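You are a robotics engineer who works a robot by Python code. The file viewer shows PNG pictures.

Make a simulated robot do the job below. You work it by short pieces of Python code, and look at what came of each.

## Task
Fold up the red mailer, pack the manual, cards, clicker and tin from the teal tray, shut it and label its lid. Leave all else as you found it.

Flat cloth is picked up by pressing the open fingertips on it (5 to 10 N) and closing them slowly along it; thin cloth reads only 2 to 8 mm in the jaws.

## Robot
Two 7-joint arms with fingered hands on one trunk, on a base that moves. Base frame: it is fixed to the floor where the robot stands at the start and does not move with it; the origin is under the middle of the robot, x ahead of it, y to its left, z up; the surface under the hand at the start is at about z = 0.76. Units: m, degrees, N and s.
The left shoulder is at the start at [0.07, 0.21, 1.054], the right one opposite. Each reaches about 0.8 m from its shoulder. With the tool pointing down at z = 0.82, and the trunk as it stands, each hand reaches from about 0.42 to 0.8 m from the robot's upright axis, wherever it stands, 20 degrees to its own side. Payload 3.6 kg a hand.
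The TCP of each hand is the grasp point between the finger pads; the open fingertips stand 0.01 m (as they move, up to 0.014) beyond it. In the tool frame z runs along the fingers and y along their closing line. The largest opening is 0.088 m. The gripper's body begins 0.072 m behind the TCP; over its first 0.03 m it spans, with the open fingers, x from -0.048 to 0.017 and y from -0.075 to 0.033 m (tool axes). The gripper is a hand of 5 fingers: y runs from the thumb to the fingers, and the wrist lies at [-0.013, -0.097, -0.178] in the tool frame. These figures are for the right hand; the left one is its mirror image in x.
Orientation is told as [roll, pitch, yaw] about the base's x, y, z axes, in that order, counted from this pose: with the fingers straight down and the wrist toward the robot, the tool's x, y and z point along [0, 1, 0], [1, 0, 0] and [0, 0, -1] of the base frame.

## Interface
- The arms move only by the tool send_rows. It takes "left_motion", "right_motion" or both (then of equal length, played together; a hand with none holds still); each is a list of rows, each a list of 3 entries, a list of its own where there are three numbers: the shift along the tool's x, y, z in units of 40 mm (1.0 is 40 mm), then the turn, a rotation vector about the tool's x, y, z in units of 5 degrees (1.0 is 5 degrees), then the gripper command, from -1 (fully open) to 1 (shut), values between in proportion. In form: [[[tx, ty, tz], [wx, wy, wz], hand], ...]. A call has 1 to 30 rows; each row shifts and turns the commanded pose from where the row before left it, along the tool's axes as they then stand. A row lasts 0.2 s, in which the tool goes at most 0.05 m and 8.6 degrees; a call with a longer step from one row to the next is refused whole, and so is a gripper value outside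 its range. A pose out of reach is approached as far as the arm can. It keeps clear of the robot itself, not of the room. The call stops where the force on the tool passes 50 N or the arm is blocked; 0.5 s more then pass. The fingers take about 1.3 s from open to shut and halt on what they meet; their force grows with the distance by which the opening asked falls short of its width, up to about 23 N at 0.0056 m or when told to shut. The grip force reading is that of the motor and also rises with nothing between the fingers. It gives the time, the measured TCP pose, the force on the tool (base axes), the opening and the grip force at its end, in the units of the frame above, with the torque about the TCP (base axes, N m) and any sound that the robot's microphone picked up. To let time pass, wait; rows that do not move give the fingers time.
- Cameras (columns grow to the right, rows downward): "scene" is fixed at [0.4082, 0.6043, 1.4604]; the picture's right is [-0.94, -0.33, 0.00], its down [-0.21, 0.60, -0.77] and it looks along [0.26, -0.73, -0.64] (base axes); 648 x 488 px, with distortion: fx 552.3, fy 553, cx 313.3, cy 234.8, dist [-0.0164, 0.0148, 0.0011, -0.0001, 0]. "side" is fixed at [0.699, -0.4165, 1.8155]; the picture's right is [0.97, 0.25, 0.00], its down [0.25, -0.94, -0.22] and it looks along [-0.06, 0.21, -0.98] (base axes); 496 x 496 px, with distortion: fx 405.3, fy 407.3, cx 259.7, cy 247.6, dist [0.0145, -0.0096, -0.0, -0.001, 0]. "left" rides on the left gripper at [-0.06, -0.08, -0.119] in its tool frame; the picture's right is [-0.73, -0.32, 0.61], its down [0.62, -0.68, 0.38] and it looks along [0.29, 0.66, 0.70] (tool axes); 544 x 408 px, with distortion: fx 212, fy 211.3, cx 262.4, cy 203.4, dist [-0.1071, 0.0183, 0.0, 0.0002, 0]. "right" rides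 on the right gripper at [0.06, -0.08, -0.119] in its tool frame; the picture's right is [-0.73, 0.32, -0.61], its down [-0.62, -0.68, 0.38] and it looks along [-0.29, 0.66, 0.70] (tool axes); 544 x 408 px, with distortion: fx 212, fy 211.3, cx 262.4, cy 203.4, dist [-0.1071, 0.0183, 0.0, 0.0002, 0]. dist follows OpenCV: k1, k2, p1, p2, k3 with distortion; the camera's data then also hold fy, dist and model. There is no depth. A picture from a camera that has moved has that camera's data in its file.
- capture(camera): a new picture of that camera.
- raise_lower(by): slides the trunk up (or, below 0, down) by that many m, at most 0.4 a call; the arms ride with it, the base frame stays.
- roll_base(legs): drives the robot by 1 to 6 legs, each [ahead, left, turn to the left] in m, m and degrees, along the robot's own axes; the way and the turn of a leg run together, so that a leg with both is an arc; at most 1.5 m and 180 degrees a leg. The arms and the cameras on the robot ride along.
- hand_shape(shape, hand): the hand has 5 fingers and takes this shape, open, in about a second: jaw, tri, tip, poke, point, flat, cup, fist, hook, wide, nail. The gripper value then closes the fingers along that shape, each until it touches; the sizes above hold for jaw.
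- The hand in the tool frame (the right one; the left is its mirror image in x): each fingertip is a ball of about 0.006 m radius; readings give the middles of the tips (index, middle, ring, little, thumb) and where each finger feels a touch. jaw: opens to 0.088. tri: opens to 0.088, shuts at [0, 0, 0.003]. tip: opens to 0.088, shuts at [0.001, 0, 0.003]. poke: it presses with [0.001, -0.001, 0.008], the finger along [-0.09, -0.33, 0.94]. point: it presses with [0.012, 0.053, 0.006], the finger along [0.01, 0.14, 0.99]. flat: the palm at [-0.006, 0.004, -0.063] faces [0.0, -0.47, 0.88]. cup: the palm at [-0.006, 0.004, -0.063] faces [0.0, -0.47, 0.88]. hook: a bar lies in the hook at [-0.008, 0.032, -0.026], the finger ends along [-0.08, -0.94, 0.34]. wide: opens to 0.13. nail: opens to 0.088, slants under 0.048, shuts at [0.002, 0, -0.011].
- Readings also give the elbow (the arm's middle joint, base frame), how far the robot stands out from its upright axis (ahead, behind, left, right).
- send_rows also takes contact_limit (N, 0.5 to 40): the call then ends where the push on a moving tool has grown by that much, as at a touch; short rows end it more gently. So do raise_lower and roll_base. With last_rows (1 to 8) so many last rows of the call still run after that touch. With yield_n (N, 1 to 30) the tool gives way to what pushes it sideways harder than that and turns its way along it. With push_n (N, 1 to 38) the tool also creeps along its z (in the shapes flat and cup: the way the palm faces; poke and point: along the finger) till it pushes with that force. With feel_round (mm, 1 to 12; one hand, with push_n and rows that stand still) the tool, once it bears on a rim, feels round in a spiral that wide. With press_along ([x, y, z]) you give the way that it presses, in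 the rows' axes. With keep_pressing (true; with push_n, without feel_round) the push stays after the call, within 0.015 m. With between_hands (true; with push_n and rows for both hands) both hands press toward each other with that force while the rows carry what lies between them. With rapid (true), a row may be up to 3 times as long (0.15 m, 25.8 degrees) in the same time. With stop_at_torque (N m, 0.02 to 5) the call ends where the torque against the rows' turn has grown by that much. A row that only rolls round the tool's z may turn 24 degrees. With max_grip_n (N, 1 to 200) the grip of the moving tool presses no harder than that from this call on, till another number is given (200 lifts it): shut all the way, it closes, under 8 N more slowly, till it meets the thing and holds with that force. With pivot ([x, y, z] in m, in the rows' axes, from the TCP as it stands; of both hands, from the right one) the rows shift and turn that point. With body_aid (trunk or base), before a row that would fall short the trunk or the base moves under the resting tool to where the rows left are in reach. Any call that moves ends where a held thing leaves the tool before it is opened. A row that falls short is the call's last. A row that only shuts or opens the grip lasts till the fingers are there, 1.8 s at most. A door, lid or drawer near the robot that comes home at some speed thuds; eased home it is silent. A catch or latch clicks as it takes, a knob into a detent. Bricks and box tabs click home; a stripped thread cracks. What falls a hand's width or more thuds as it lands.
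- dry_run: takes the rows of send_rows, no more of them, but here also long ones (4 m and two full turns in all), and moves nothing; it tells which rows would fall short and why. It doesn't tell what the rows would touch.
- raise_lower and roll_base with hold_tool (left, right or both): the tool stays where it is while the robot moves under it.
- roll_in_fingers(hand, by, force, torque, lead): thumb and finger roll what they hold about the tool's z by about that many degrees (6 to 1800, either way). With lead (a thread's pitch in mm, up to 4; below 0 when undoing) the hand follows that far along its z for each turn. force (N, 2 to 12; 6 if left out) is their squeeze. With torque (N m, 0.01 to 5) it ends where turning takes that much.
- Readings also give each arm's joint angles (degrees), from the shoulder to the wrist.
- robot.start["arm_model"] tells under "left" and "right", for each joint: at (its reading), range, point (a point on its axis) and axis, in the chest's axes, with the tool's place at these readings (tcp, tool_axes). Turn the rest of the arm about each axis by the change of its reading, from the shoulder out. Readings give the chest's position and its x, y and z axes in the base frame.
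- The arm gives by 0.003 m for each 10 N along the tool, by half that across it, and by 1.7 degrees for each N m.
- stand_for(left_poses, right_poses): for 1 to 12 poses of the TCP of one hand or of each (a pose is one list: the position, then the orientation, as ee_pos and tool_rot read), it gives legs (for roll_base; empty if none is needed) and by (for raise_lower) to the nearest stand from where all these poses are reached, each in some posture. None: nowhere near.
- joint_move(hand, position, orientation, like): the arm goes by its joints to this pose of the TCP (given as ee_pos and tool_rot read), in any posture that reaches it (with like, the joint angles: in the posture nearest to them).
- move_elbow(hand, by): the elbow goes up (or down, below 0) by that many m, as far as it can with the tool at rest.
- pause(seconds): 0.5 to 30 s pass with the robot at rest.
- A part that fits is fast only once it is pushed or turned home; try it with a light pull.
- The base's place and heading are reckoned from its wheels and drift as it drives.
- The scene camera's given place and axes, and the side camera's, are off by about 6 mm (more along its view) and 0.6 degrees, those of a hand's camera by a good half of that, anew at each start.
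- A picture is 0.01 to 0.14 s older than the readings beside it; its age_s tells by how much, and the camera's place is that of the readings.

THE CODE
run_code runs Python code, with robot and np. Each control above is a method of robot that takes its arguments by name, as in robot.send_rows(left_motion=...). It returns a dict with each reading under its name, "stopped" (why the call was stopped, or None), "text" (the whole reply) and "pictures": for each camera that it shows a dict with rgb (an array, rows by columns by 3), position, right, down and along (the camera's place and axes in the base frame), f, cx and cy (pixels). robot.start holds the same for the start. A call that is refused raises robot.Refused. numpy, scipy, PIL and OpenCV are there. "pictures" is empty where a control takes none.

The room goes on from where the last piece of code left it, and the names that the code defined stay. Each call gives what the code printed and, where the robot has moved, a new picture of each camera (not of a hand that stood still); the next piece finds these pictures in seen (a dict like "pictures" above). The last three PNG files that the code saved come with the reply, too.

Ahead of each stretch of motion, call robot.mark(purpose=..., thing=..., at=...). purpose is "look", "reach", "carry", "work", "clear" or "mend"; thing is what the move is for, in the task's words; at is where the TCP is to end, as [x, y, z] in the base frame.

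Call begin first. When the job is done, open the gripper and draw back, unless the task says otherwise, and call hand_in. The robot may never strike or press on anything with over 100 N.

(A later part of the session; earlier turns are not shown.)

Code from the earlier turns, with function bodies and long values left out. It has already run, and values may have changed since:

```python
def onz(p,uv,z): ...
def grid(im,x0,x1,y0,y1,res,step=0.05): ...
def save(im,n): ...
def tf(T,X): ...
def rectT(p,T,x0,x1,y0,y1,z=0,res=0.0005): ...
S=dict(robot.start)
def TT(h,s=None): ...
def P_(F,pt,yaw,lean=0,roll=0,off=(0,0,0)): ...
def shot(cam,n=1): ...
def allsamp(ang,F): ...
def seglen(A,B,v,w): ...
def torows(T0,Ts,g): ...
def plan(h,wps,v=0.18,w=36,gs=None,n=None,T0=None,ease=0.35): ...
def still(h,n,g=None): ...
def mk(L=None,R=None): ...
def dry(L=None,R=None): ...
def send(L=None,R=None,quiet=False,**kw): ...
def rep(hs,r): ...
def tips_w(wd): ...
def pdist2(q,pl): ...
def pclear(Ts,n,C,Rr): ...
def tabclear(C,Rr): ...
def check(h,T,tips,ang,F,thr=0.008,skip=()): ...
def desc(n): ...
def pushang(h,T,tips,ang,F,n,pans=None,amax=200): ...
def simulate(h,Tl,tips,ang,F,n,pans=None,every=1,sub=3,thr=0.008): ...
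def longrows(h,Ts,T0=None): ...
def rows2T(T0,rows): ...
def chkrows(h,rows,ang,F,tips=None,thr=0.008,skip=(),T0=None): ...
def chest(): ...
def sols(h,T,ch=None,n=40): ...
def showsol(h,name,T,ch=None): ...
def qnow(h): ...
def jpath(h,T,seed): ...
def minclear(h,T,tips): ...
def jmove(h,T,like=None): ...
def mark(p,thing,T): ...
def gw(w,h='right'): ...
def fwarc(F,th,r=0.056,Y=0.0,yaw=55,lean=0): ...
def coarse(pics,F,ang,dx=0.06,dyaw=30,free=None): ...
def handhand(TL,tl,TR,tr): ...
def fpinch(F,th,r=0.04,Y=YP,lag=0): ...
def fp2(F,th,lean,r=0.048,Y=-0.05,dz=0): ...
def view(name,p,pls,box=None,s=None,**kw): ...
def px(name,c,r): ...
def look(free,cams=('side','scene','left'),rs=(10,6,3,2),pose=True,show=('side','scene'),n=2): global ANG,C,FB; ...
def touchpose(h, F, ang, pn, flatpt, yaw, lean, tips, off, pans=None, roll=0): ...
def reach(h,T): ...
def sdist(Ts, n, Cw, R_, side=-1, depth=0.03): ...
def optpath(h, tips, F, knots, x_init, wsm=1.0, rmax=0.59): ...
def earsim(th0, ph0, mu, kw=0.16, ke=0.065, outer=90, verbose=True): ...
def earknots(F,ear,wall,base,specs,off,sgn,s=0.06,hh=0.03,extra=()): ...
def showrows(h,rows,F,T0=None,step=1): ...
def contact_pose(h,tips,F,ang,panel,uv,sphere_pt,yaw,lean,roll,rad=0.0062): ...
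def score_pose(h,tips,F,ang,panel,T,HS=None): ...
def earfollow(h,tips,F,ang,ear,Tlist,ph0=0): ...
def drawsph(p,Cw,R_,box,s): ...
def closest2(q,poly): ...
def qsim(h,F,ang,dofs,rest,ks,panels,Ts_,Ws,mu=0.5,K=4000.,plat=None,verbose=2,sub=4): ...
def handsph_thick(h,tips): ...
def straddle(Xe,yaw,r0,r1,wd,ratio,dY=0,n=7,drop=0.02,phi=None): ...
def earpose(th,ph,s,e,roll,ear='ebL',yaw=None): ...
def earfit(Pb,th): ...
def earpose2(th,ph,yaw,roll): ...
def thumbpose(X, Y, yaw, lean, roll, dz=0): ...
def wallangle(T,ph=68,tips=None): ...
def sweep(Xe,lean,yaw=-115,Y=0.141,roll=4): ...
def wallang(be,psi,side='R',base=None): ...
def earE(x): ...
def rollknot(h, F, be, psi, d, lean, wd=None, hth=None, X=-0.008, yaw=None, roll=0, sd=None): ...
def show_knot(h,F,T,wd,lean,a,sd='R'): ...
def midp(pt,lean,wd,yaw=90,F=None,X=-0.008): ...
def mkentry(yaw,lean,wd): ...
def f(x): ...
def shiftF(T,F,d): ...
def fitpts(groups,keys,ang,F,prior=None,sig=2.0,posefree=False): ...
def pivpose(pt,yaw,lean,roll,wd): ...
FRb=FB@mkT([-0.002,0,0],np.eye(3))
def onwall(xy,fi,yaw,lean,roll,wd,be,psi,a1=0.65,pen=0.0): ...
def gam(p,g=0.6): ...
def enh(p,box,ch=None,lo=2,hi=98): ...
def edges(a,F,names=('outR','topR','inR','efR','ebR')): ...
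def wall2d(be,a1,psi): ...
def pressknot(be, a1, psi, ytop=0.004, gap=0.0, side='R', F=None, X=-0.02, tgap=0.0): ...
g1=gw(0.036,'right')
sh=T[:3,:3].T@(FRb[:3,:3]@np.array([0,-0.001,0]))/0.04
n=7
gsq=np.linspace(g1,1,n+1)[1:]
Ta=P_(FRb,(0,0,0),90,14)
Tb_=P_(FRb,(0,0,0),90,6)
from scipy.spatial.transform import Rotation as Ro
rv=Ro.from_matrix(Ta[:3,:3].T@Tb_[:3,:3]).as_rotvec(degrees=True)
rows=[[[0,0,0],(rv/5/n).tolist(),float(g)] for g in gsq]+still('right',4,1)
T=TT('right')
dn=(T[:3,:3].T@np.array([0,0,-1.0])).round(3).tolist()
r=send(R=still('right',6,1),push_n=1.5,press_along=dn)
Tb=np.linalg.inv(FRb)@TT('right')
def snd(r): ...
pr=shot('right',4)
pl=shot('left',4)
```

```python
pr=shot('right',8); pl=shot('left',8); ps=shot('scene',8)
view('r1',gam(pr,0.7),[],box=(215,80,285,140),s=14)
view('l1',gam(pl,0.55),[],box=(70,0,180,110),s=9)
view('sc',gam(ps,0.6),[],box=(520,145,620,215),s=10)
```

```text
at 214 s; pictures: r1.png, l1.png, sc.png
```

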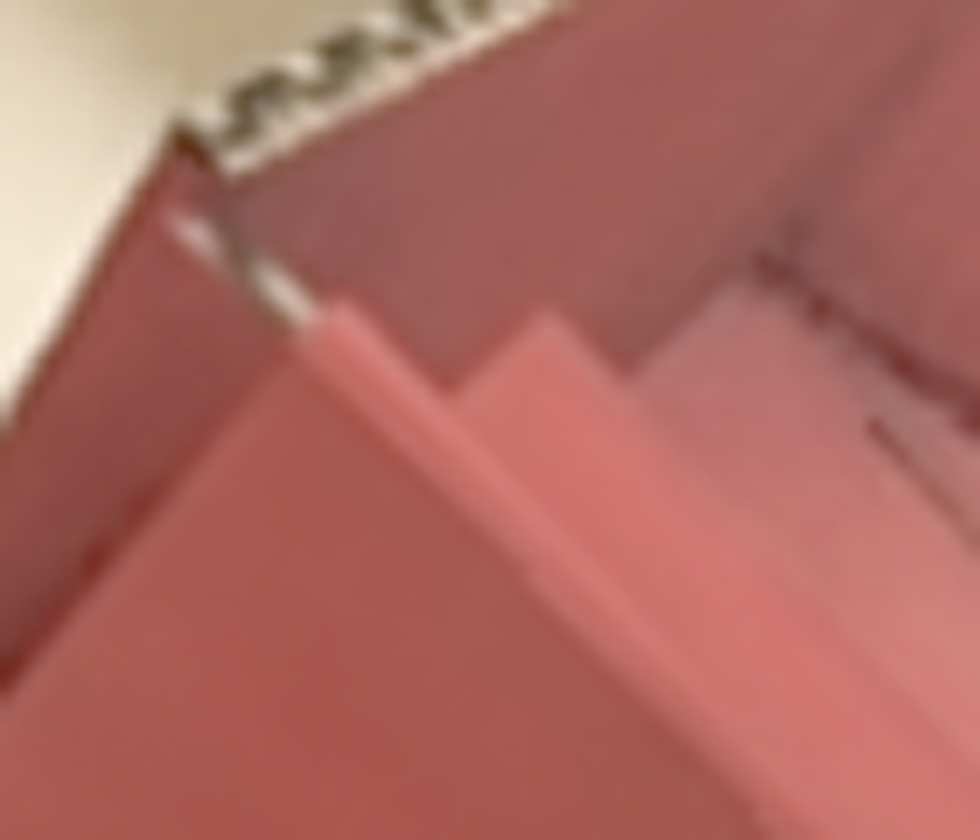

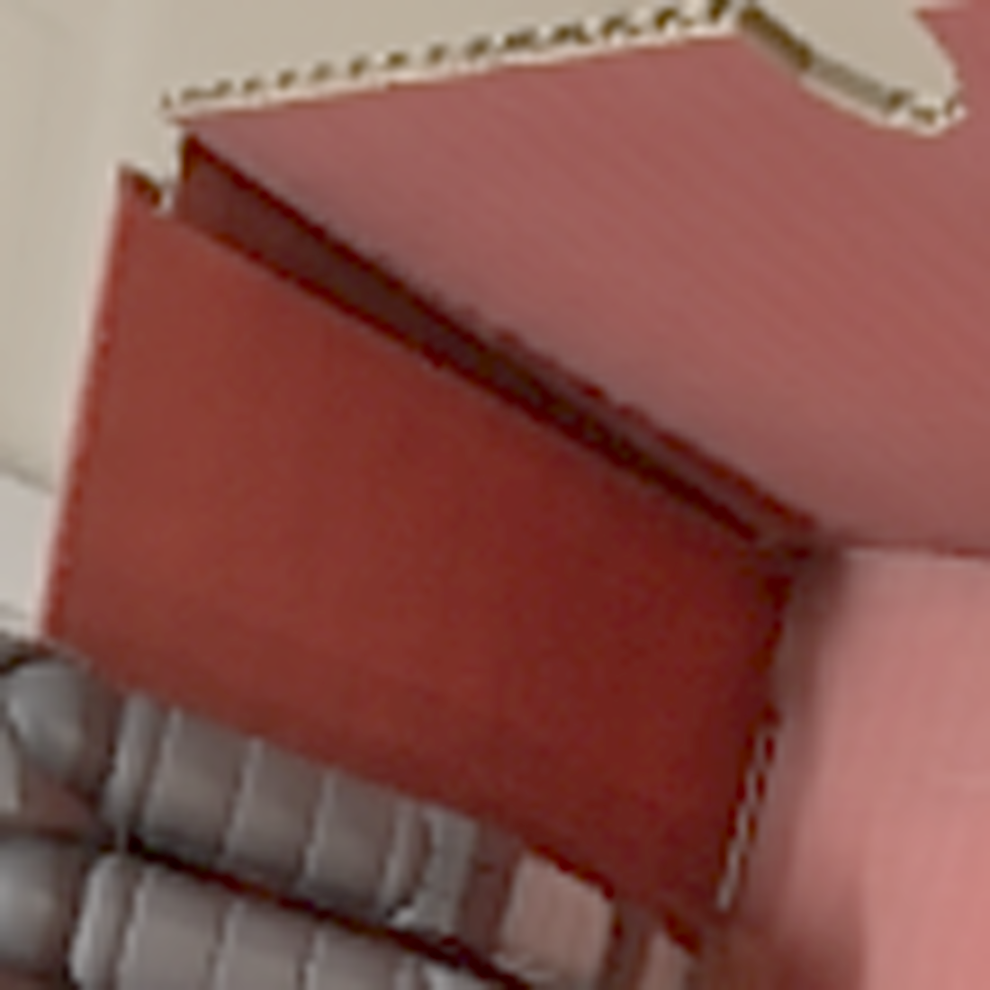

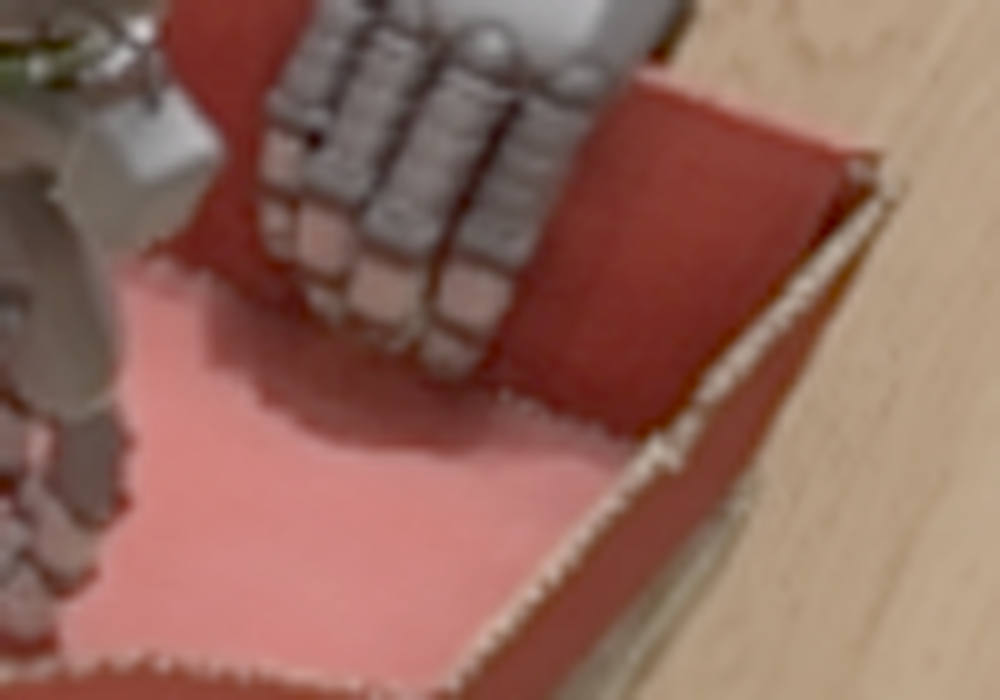

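```python
Fi=np.linalg.inv(FRb)
def bz(name,c,r,z):
    p,uv=px(name,c,r); X=np.array(onz(p,uv,FRb[2,3]+z)).ravel(); return tf(Fi,X[None])[0].round(4)
print('ear/front corner',bz('l1',812,533,0.002),bz('l1',812,533,0))
print('crease',bz('l1',850,548,0),bz('l1',985,554,0))
print('free corner',bz('l1',795,565,0.003),bz('l1',795,565,0.0))
print('tab',bz('l1',768,730,0),bz('l1',726,900,0))
print('hinge corner',bz('l1',125,190,0.081),'front top',bz('l1',178,122,0.077),'outer top',bz('l1',122,168,0.078))
view('l3',gam(pl,0.7),[],box=(290,90,380,180),s=10)
print(tf(Fi,np.array([pl['position']])))
```

```text
ear/front corner [-0.0822 -0.0969  0.002 ] [-0.0831 -0.1002  0.    ]
crease [-0.0814 -0.0909  0.    ] [-0.0816 -0.0631  0.    ]
free corner [-0.0775 -0.0972  0.003 ] [-0.0788 -0.1022  0.    ]
tab [-0.0569 -0.0989  0.    ] [-0.0339 -0.0993  0.    ]
hinge corner [-0.0782 -0.0973  0.081 ] front top [-0.0873 -0.0997  0.077 ] outer top [-0.083 -0.109  0.078]
[[-0.013   0.1629  0.1595]]
at 214 s; pictures: l3.png
```

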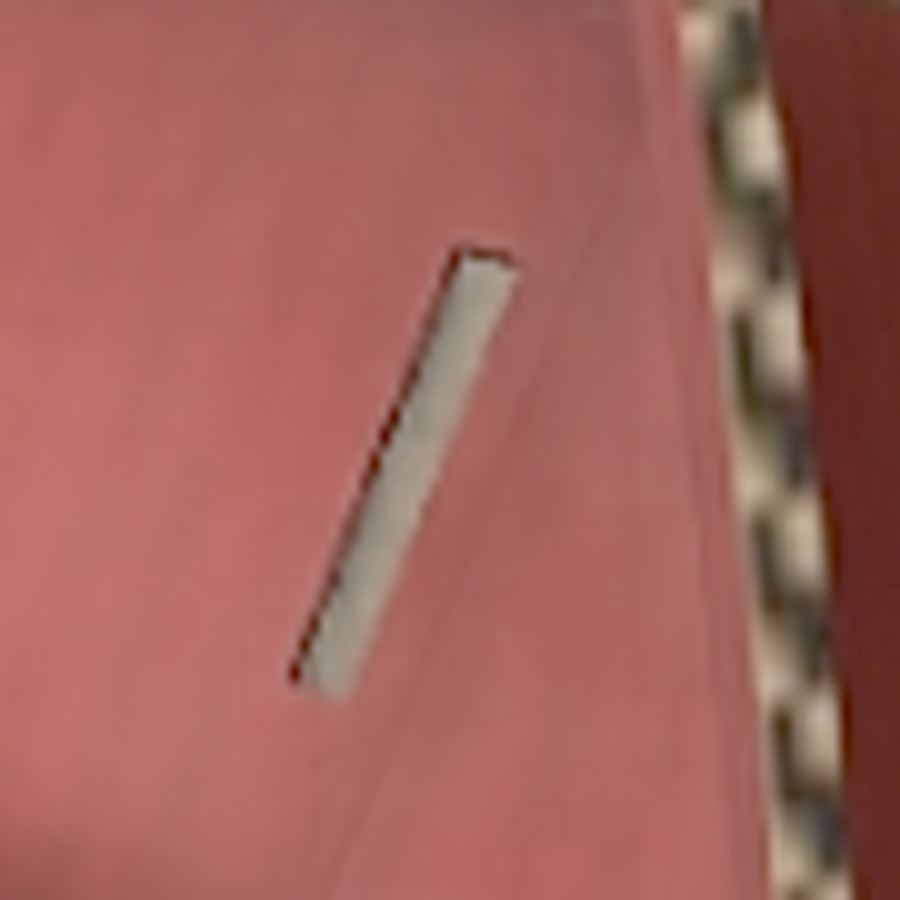

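```python
for c,r_ in [(455,245),(525,262),(290,685),(348,703),(610,210),(330,890)]:
    print((c,r_),bz('l3',c,r_,0))
pL=gam(pl,0.6)
im=rectT(pL,FRb,-0.10,0.0,-0.14,0.14,z=0,res=0.00025)
im=grid(im,-0.10,0.0,-0.14,0.14,0.00025,0.01)
save(im,'rect')
```

```text
(455, 245) [-0.0565  0.1209  0.    ]
(525, 262) [-0.0564  0.1261  0.    ]
(290, 685) [-0.0228  0.1206  0.    ]
(348, 703) [-0.0228  0.1252  0.    ]
(610, 210) [-0.0612  0.1306  0.    ]
(330, 890) [-0.0095  0.1289  0.    ]
Traceback (most recent call last):
  File "code141", line 7, in <module>
    save(im,'rect')
    ~~~~^^^^^^^^^^^
  File "code2", line 46, in save
    def save(im,n): Image.fromarray(im).save(n)
                    ~~~~~~~~~~~~~~~~~~~~~~~~^^^
ValueError: unknown file extension:
at 214 s; pictures: none, as the robot has not moved
```

```python
save(np.asarray(im),'rect.png')
```

```text
at 214 s; pictures: rect.png
```

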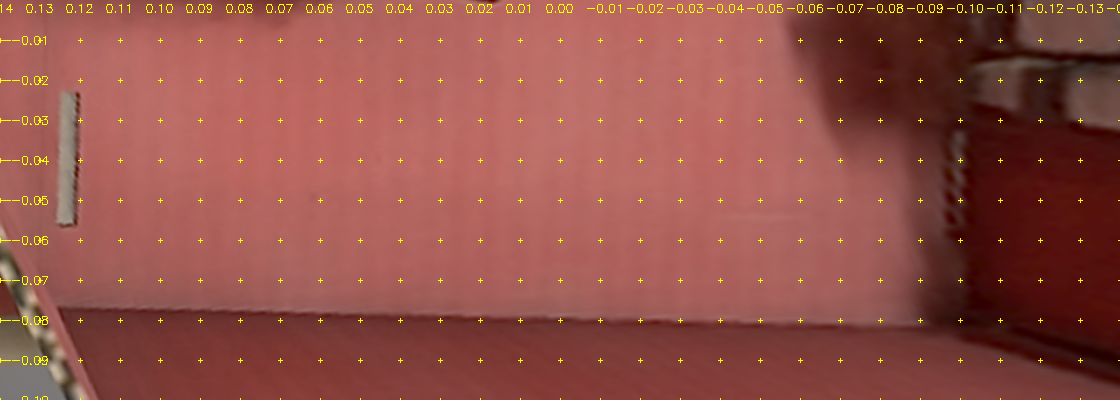

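```python
r=robot.pause(seconds=0.5) if False else None
print(S.get('left_touch'),S.get('left_force'),S.get('left_torque'))
view('l2',gam(pl,0.6),[],box=(40,150,130,220),s=10)
view('l3',gam(pl,0.6),[],box=(170,190,340,350),s=6)
view('l4',gam(pl,0.6),[],box=(300,0,400,200),s=5)
```

```text
[None, [0.0053, 0.0757, -0.0065], None, None, [0.0023, -0.0396, -0.0314]] [-1.9, -3.4, 16.0] [-0.94, 0.75, 0.16]
at 214 s; pictures: l2.png, l3.png, l4.png
```

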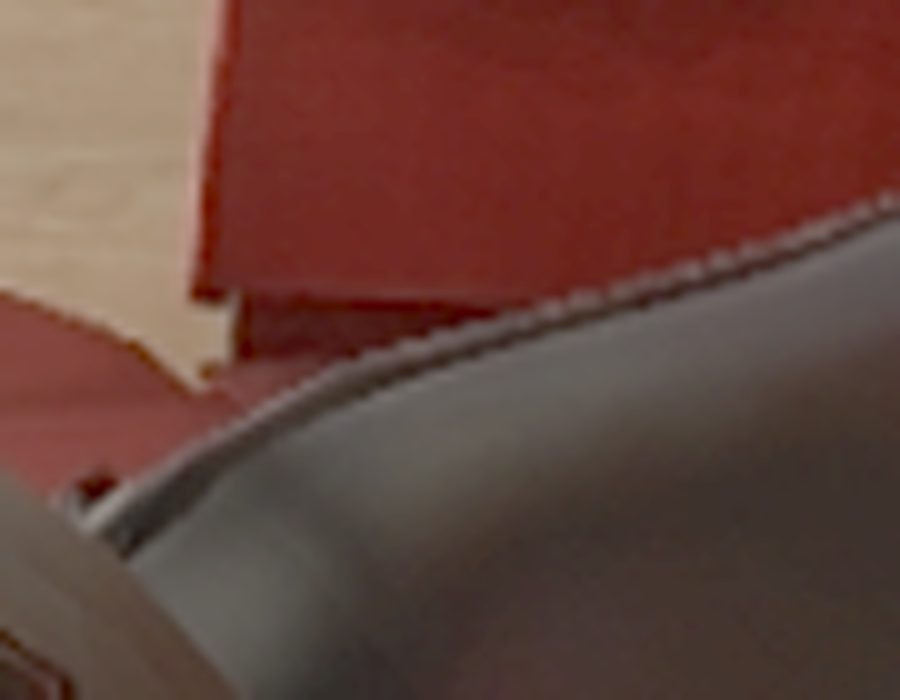

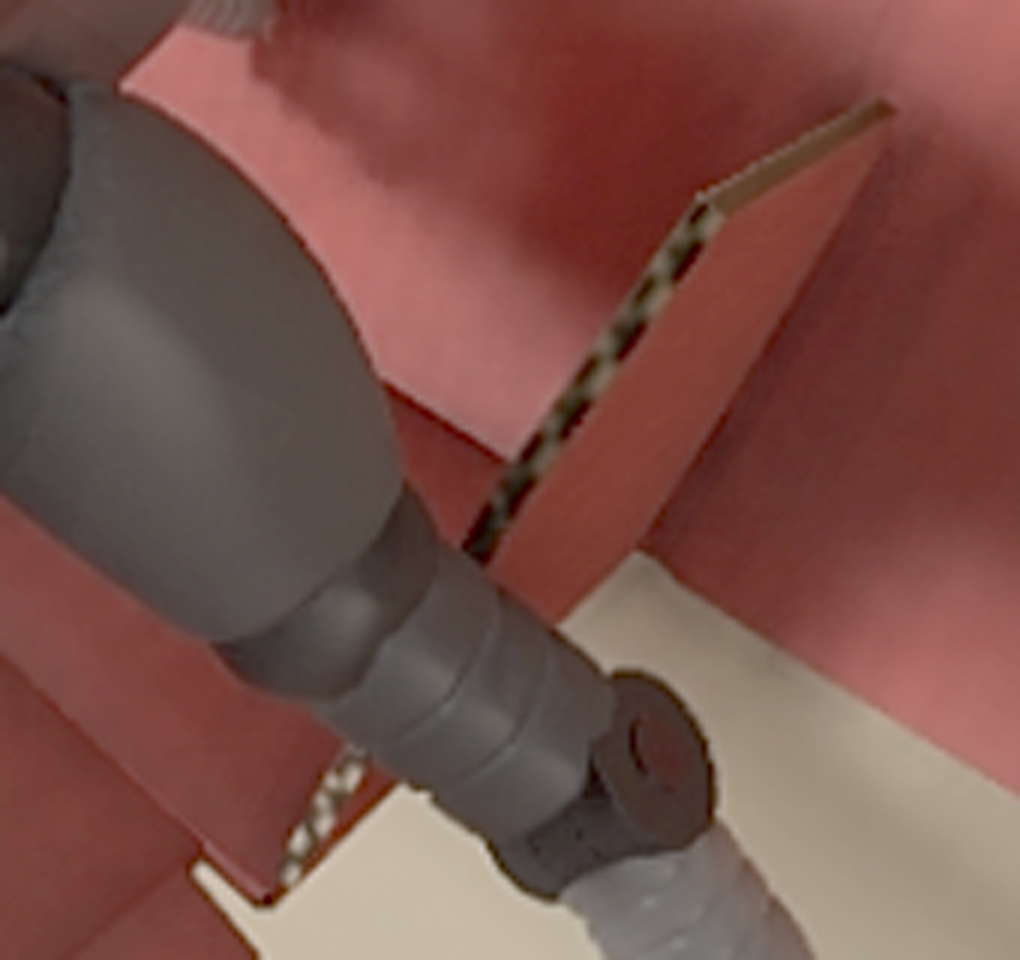

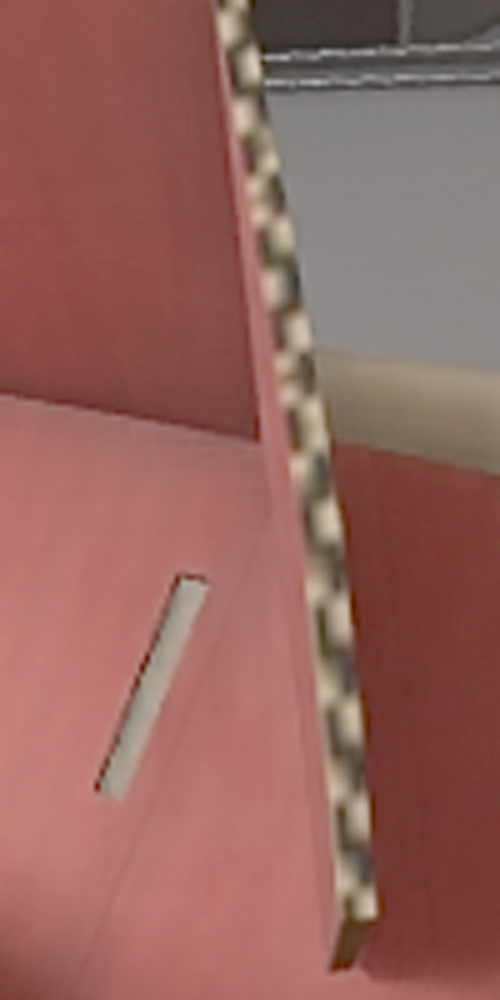

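```python
def bzl(name,c,r,Y):
    p,uv=px(name,c,r); o=tf(Fi,np.array([p['position']]))[0]; X=tf(Fi,np.array(onz(p,uv,FRb[2,3]+0.0)).reshape(1,3))[0]
    d=X-o; return (o+d*(Y-o[1])/d[1]).round(4)
print('back: inner corner',bzl('l2',200,290,-0.108),'ear top at inner wall',bzl('l2',238,293,-0.113),'ear top at back wall',bzl('l2',238,358,-0.113),'back wall top',bzl('l2',205,372,-0.114))
print('front: inner corner',bzl('l1',125,190,-0.108),'ear top at inner wall',bzl('l1',172,205,-0.113),'ear top at front wall',bzl('l1',183,135,-0.113),'front top',bzl('l1',178,122,-0.114),'outer top',bzl('l1',122,168,-0.115))
```

```text
back: inner corner [ 0.0741 -0.108   0.079 ] ear top at inner wall [ 0.0759 -0.113   0.074 ] ear top at back wall [ 0.0834 -0.113   0.0734] back wall top [ 0.0854 -0.114   0.0761]
front: inner corner [-0.0809 -0.108   0.0778] ear top at inner wall [-0.0832 -0.113   0.0721] ear top at front wall [-0.0902 -0.113   0.0722] front top [-0.0914 -0.114   0.0725] outer top [-0.0845 -0.115   0.0762]
at 214 s; pictures: none, as the robot has not moved
```

```python
T=TT('right')
sh=(T[:3,:3].T@(FRb[:3,:3]@np.array([0,0.0003,0.001]))/0.04).tolist()
g2=gw(0.022,'right')
rows=[[[0,0,0],[0,0,0],g2],[sh,[0,0,0],g2],[sh,[0,0,0],g2]]+still('right',6,1)
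mark('work','red mailer: right inner wall',T)
r=send(R=rows); snd(r)
Tb=np.linalg.inv(FRb)@TT('right'); print(Tb[:3,3].round(4))
print(r['right_fingertips'],r.get('right_touch'))
pr=shot('right',4); pl=shot('left',4)
view('r1',gam(pr,0.7),[],box=(140,70,340,250),s=5)
view('l1',gam(pl,0.6),[],box=(30,0,230,200),s=5)
```

```text
t 216.8 stopped None
   left_force: [-3.3, -3.2, 16.8]
   right_ee_pos: [0.2139, -0.5624, 0.7758]
   right_tool_rot: [-0.7, -6.1, 68.9]
   right_force: [0.8, 0.0, 1.5]
   right_mean force: [1.41, 0.51, 2.02]
   right_torque: [-0.59, 0.01, 0.25]
   right_width: 0.0159
   right_grasp_force: 22.6
   right_touch: [[0.006, 0.0102, 0.0011], [-0.0093, 0.0088, 0.002], [-0.023, 0.0089, -0.0007], -, [0.0005, -0.0053, 0.0011]]
   right_joint angles: [37.4, 48.5, -62.9, 101.3, 87.8, -50.0, -52.6]
   right joints allow a turn about the tool's z of: [90.0, -160.0]
   stops so far: 1, the hardest at 53 N
SOUND: []
[-0.0177 -0.1128  0.0133]
[[0.0044, 0.0131, 0.0014], [-0.0087, 0.0136, 0.002], [-0.023, 0.0136, -0.0014], [-0.0366, 0.0149, -0.0097], [0.0008, -0.0086, -0.0003]] [[0.006, 0.0102, 0.0011], [-0.0093, 0.0088, 0.002], [-0.023, 0.0089, -0.0007], None, [0.0005, -0.0053, 0.0011]]
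at 217 s; pictures: scene, side, r1.png, l1.png
```

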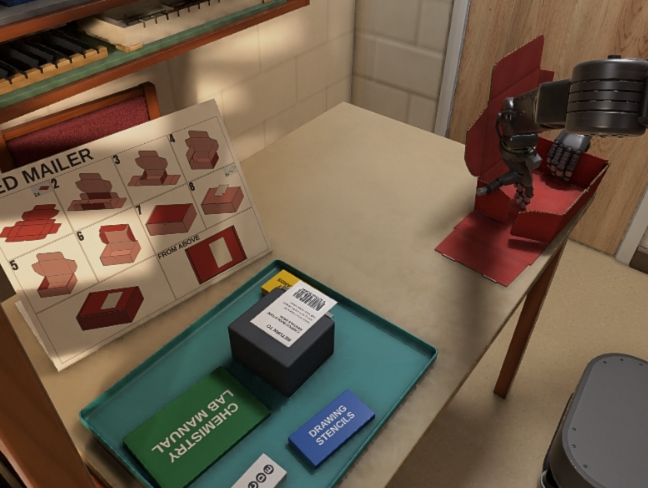

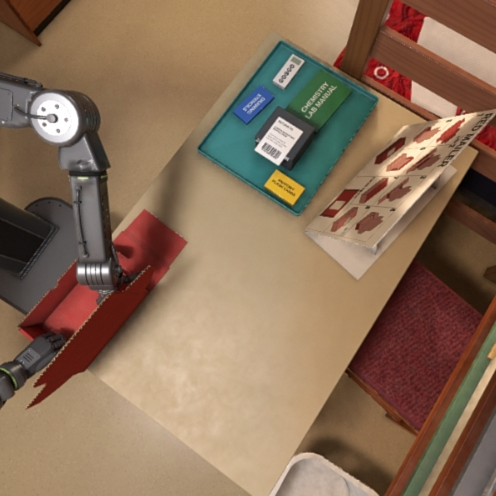

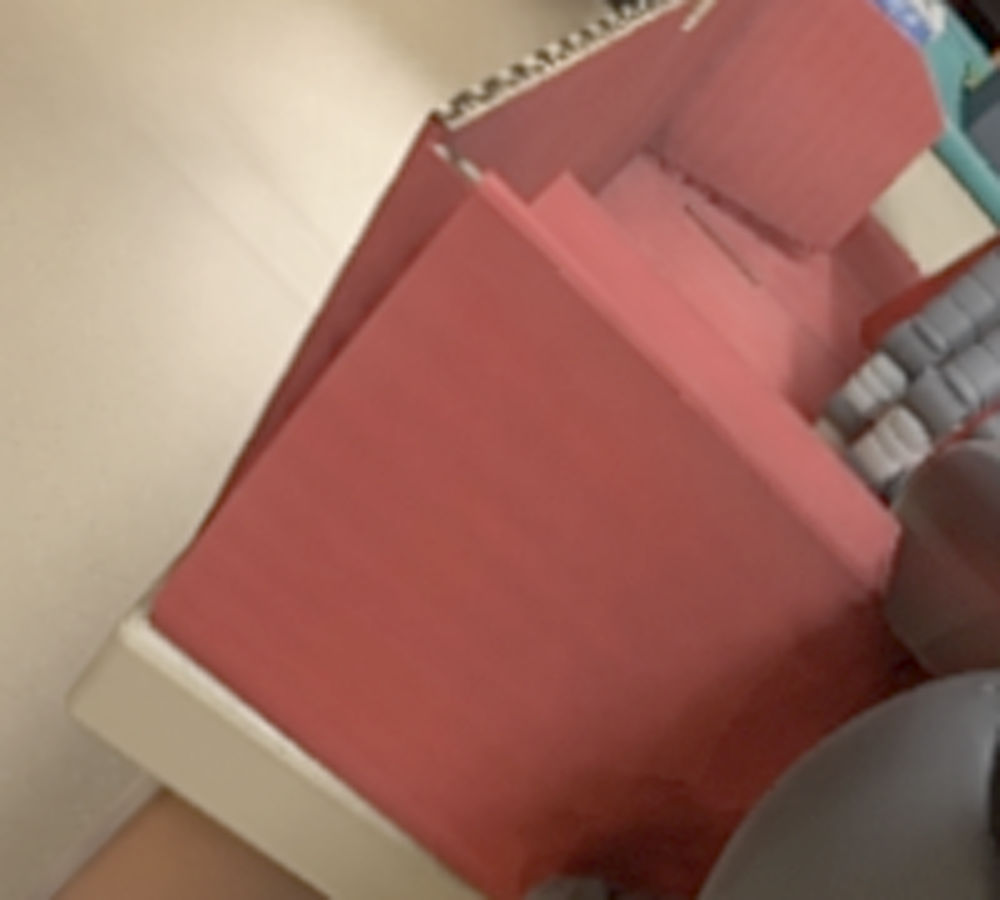

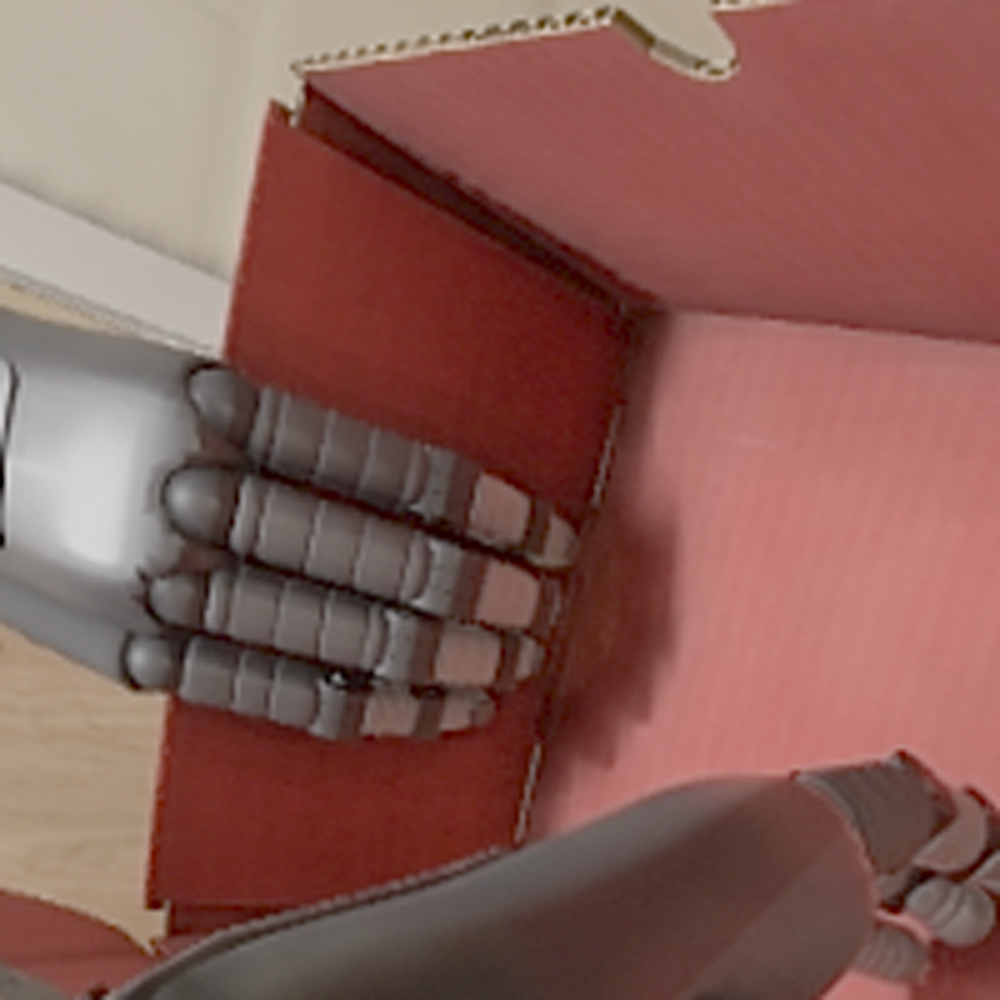

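```python
T=TT('right')
sh=(T[:3,:3].T@(FRb[:3,:3]@np.array([0,0.0,0.0015]))/0.04).tolist()
g2=gw(0.019,'right')
rows=[[[0,0,0],[0,0,0],g2],[sh,[0,0,0],g2],[sh,[0,0,0],g2]]+still('right',5,1)
mark('work','red mailer: right inner wall',T)
r=send(R=rows); snd(r)
Tb=np.linalg.inv(FRb)@TT('right'); print(Tb[:3,3].round(4))
print(r['right_fingertips'],r.get('right_touch'))
pr=shot('right',4); pl=shot('left',4)
view('r1',gam(pr,0.7),[],box=(140,70,340,250),s=5)
view('l1',gam(pl,0.6),[],box=(30,0,230,200),s=5)
```

```text
t 219.5 stopped None
   left_force: [-1.7, -1.5, 18.1]
   right_ee_pos: [0.2125, -0.5612, 0.7783]
   right_tool_rot: [-0.1, -6.9, 68.6]
   right_force: [-1.2, -3.4, 0.5]
   right_mean force: [-1.34, -2.67, 0.12]
   right_torque: [-0.28, 0.02, 0.11]
   right_width: 0.0091
   right_grasp_force: 22.6
   right_touch: [[0.0054, 0.0062, 0.0023], [-0.009, 0.0058, 0.0009], [-0.0227, 0.0055, -0.001], [-0.0412, 0.0118, -0.0606], [0.0001, -0.0028, 0.0019]]
   right_joint angles: [37.3, 48.8, -62.4, 101.3, 89.2, -50.2, -53.1]
   right joints allow a turn about the tool's z of: [90.0, -160.0]
   stops so far: 1, the hardest at 53 N
SOUND: []
[-0.0194 -0.1122  0.0158]
[[0.0063, 0.0102, 0.0029], [-0.0091, 0.0097, 0.002], [-0.0231, 0.0099, -0.001], [-0.0358, 0.011, -0.01], [0.0015, -0.007, 0.0018]] [[0.0054, 0.0062, 0.0023], [-0.009, 0.0058, 0.0009], [-0.0227, 0.0055, -0.001], [-0.0412, 0.0118, -0.0606], [0.0001, -0.0028, 0.0019]]
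at 220 s; pictures: scene, right, side, r1.png, l1.png
```

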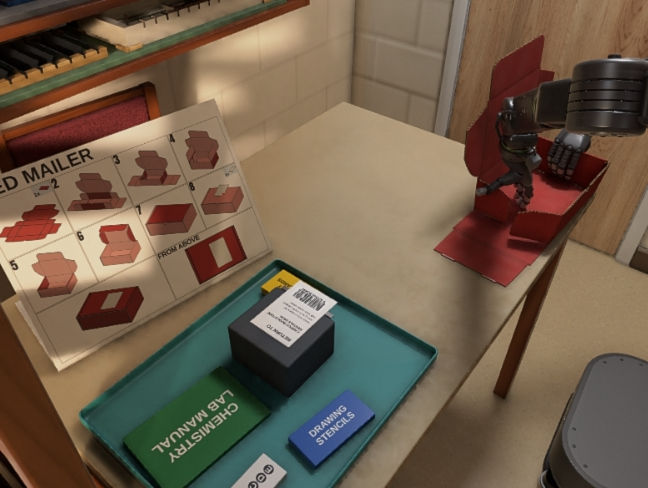

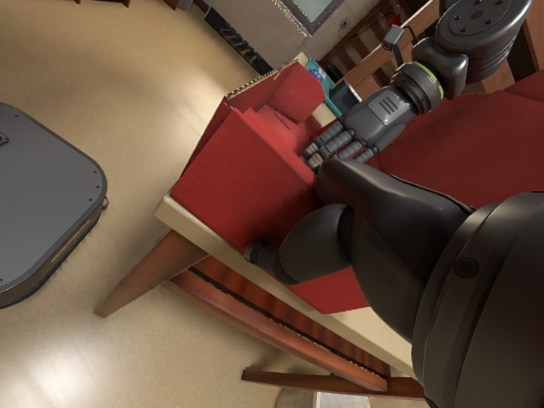

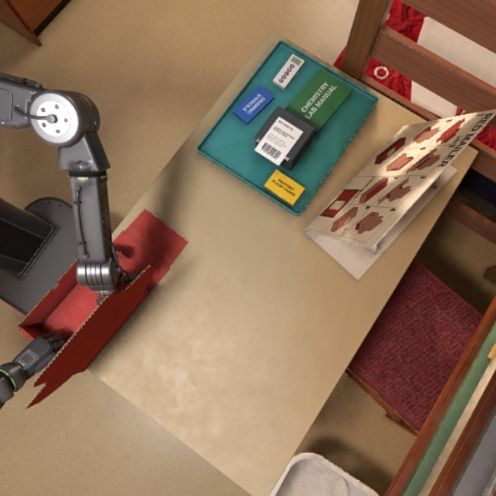

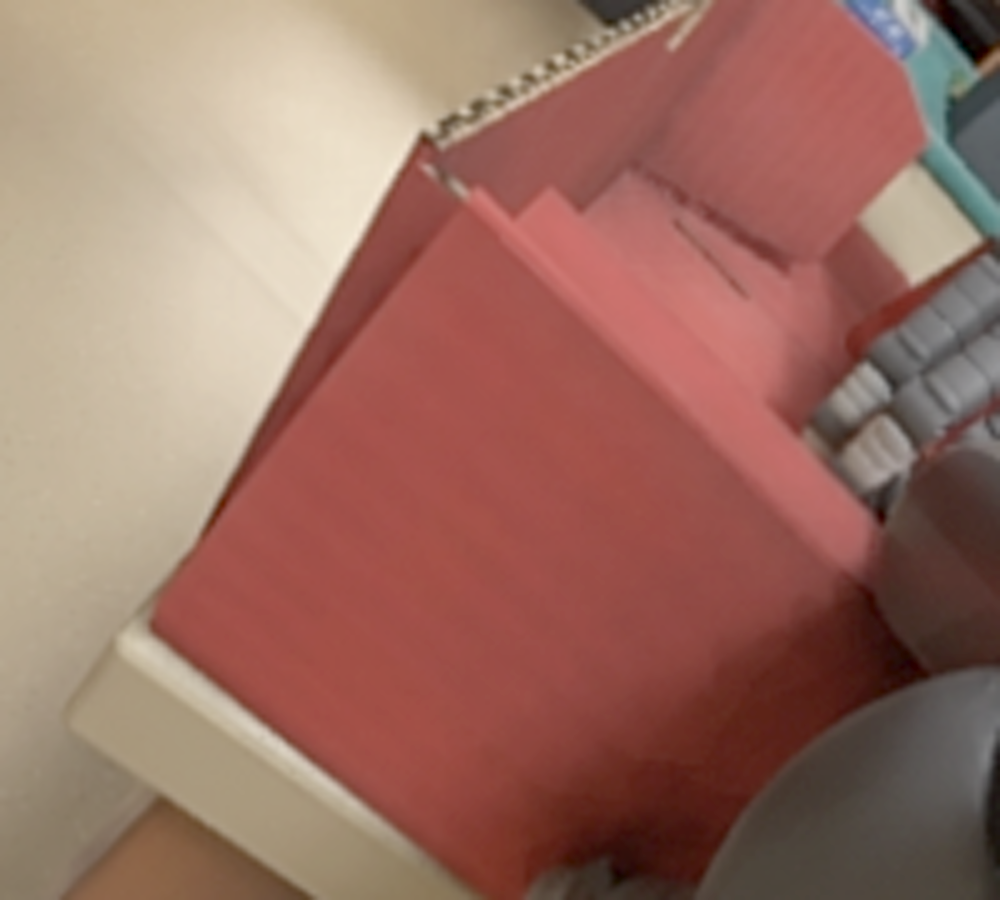

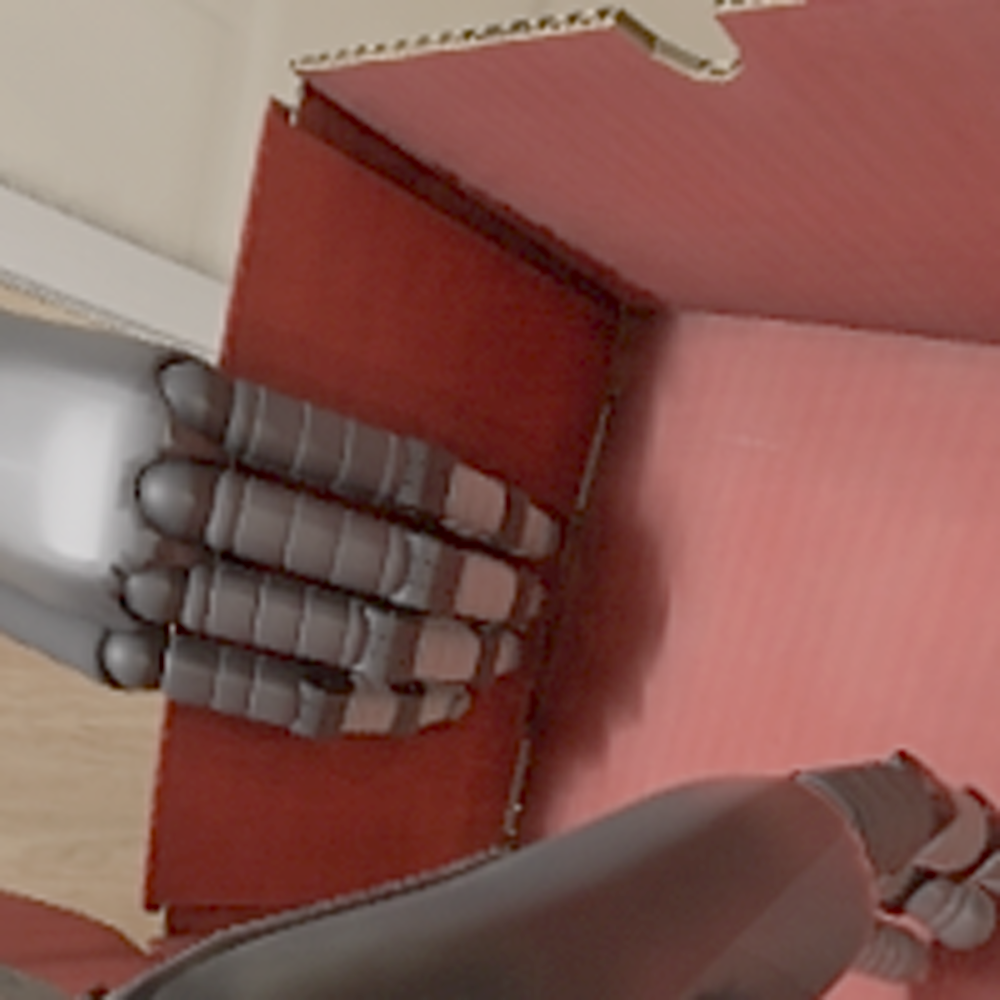

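```python
T=TT('right'); dn=(T[:3,:3].T@np.array([0,0,-1.0])).round(3).tolist()
mark('work','red mailer: right inner wall',shiftF(T,FRb,(0,0,-0.005)))
r=send(R=still('right',9,1),push_n=32,press_along=dn); snd(r)
Tb=np.linalg.inv(FRb)@TT('right'); print(Tb[:3,3].round(4))
print(r['right_fingertips'],r.get('right_touch'))
pr=shot('right',4); pl=shot('left',4)
view('r1',gam(pr,0.7),[],box=(140,70,340,250),s=5)
view('l1',gam(pl,0.6),[],box=(30,0,230,200),s=5)
```

```text
t 221.8 stopped None
   left_force: [0.6, -1.2, 16.3]
   right_ee_pos: [0.2124, -0.5613, 0.7752]
   right_tool_rot: [-0.6, -7.2, 68.9]
   right_force: [-6.0, -5.2, 32.1]
   right_mean force: [-4.21, -6.27, 25.18]
   right_torque: [-0.32, 0.07, 0.16]
   right_width: 0.01
   right_grasp_force: 23.0
   right_touch: [[0.0045, 0.0057, 0.0014], [-0.0093, 0.0053, 0.0008], [-0.0226, 0.005, -0.0008], [-0.0408, 0.0114, -0.0611], [0.0009, -0.004, 0.0013]]
   right_joint angles: [36.9, 48.3, -62.2, 100.2, 89.5, -49.9, -54.5]
   right joints allow a turn about the tool's z of: [100.0, -160.0]
   heard: click, click
   stops so far: 1, the hardest at 53 N
SOUND: ['heard: click, click']
[-0.0195 -0.1123  0.0127]
[[0.0032, 0.0089, 0.0011], [-0.0097, 0.0084, 0.0019], [-0.0231, 0.0099, -0.001], [-0.0359, 0.0095, -0.0096], [0.0015, -0.007, 0.0018]] [[0.0045, 0.0057, 0.0014], [-0.0093, 0.0053, 0.0008], [-0.0226, 0.005, -0.0008], [-0.0408, 0.0114, -0.0611], [0.0009, -0.004, 0.0013]]
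at 222 s; pictures: scene, side, r1.png, l1.png
```

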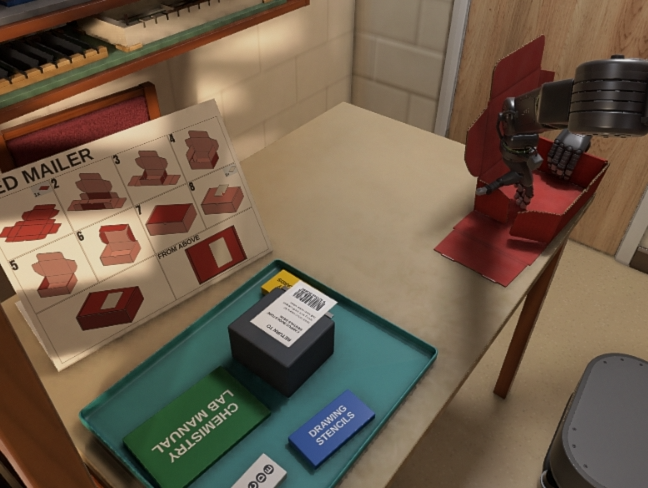

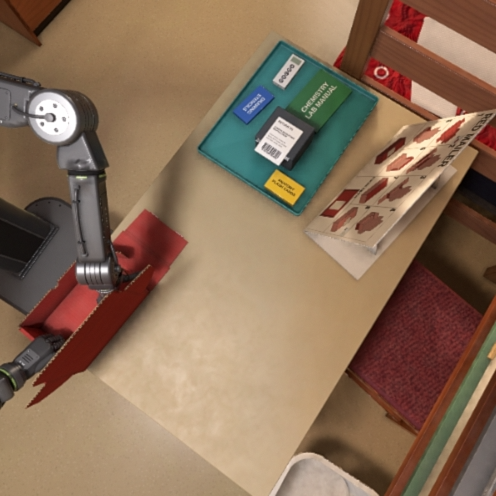

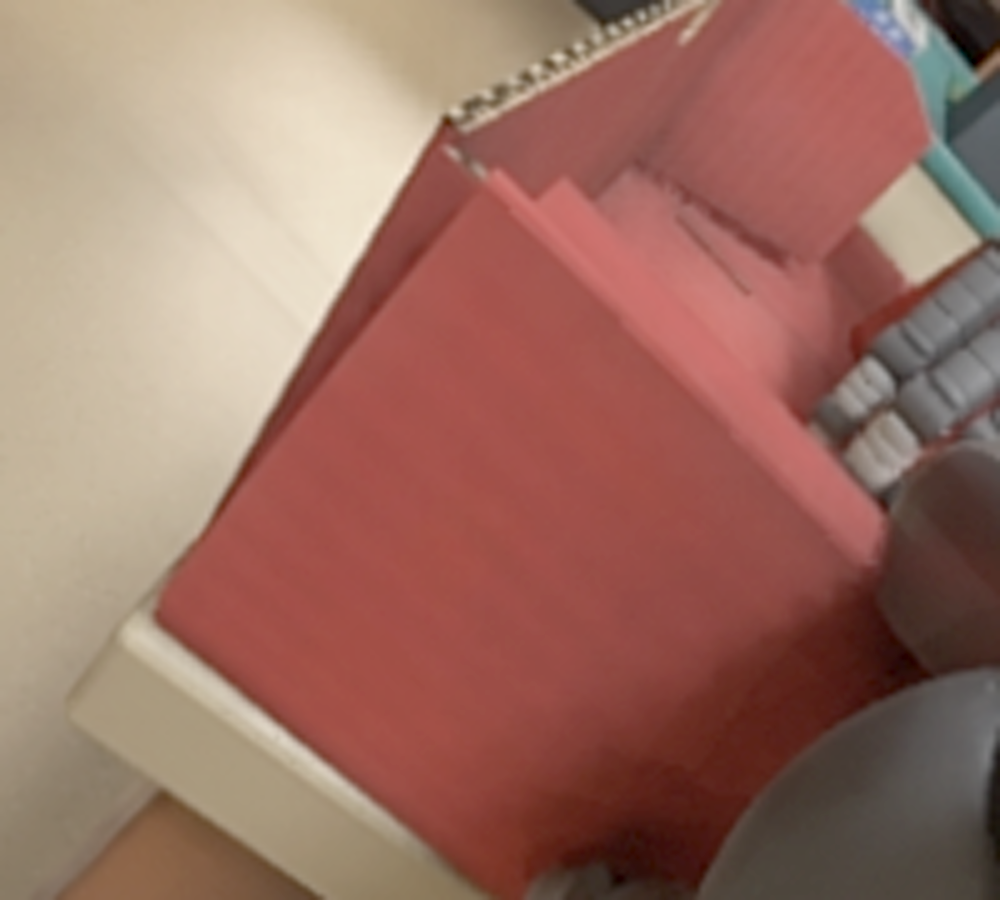

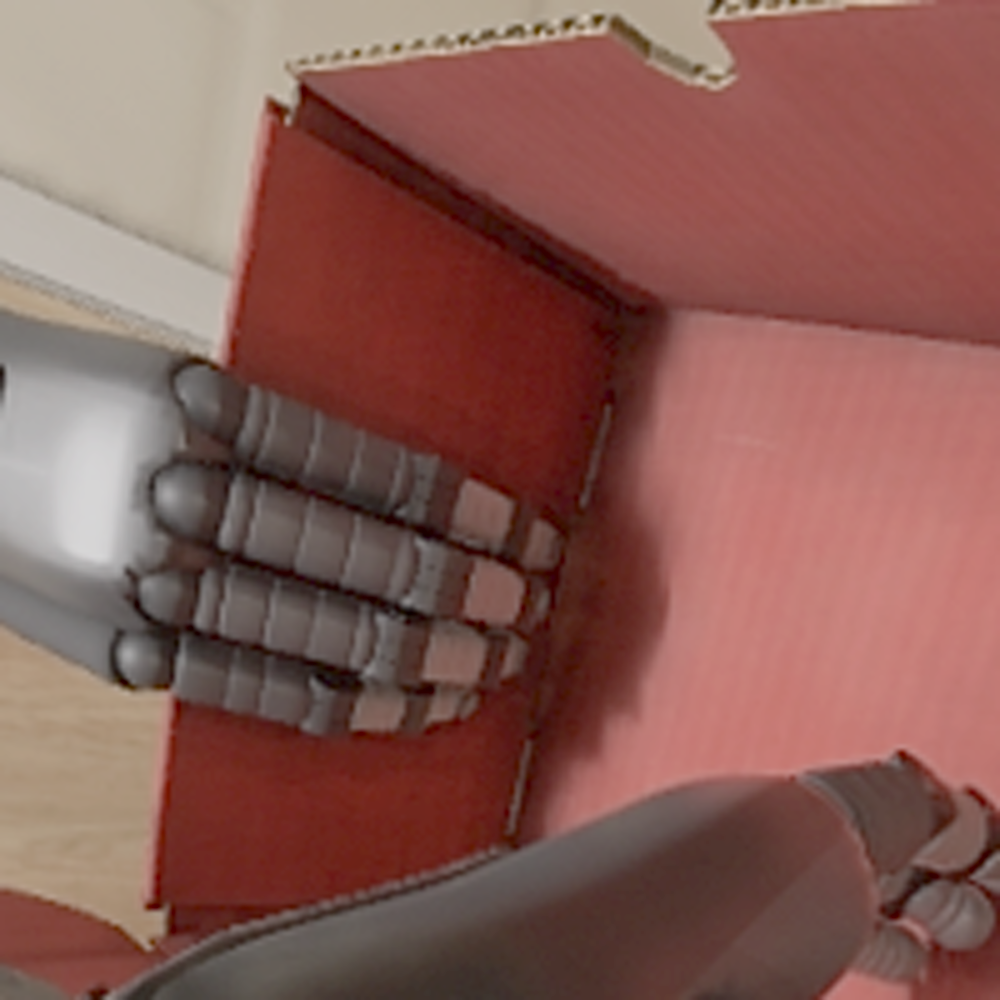

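```python
import linecache
ks=sorted([k for k in linecache.cache if k.startswith('code')],key=lambda s:int(s[4:]))
print(len(ks),ks[-3:])
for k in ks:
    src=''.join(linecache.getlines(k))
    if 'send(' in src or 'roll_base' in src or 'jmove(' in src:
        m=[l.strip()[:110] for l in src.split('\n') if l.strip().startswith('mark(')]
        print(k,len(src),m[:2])
```

```text
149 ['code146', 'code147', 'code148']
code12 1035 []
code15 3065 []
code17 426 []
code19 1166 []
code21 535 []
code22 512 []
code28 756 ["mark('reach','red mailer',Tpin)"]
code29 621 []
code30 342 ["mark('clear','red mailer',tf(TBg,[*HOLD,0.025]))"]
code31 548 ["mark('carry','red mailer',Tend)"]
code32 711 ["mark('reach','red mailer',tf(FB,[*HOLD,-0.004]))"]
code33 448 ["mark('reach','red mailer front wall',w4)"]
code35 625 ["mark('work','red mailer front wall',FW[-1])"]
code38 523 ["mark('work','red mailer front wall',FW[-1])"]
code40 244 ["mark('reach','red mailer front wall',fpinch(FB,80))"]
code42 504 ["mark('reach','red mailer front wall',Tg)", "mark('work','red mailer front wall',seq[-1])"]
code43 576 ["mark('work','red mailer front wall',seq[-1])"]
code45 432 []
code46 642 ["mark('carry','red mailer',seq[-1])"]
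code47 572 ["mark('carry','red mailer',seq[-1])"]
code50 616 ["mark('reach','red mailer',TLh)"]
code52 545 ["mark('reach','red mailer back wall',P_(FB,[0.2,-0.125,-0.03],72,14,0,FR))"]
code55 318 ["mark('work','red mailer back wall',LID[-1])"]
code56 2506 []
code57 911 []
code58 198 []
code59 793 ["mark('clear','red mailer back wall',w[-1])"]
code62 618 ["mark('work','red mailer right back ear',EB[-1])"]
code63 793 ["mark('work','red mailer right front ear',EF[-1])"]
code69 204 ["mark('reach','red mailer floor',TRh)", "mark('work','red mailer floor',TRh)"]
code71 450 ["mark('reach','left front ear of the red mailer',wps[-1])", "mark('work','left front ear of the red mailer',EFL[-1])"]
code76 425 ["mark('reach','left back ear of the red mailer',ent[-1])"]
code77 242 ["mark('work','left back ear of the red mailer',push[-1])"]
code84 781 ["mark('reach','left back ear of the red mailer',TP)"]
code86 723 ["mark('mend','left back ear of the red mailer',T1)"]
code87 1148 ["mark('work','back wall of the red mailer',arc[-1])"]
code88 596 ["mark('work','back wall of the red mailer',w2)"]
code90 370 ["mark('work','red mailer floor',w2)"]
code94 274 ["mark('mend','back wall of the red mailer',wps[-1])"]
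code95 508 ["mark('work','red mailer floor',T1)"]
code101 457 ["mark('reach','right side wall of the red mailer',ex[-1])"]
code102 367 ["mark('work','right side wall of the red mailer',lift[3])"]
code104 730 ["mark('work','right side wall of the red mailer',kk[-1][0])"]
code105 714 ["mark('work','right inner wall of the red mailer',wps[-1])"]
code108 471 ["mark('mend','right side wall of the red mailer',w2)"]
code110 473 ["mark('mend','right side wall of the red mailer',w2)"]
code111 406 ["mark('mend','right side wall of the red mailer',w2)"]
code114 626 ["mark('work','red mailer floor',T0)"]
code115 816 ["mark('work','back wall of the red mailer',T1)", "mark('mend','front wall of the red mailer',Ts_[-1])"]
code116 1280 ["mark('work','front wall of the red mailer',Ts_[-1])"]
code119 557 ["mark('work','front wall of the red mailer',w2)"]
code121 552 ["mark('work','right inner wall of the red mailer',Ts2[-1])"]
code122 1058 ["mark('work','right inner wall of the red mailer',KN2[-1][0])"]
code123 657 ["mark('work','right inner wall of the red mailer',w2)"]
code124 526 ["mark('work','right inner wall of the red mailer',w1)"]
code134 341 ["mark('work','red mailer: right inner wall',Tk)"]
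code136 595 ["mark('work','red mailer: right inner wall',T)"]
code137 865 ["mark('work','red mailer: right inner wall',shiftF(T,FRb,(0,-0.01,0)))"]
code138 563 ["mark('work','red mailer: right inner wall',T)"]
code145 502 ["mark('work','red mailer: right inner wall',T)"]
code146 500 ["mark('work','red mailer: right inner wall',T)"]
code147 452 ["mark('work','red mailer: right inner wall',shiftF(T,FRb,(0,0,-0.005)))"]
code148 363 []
at 222 s; pictures: none, as the robot has not moved
```

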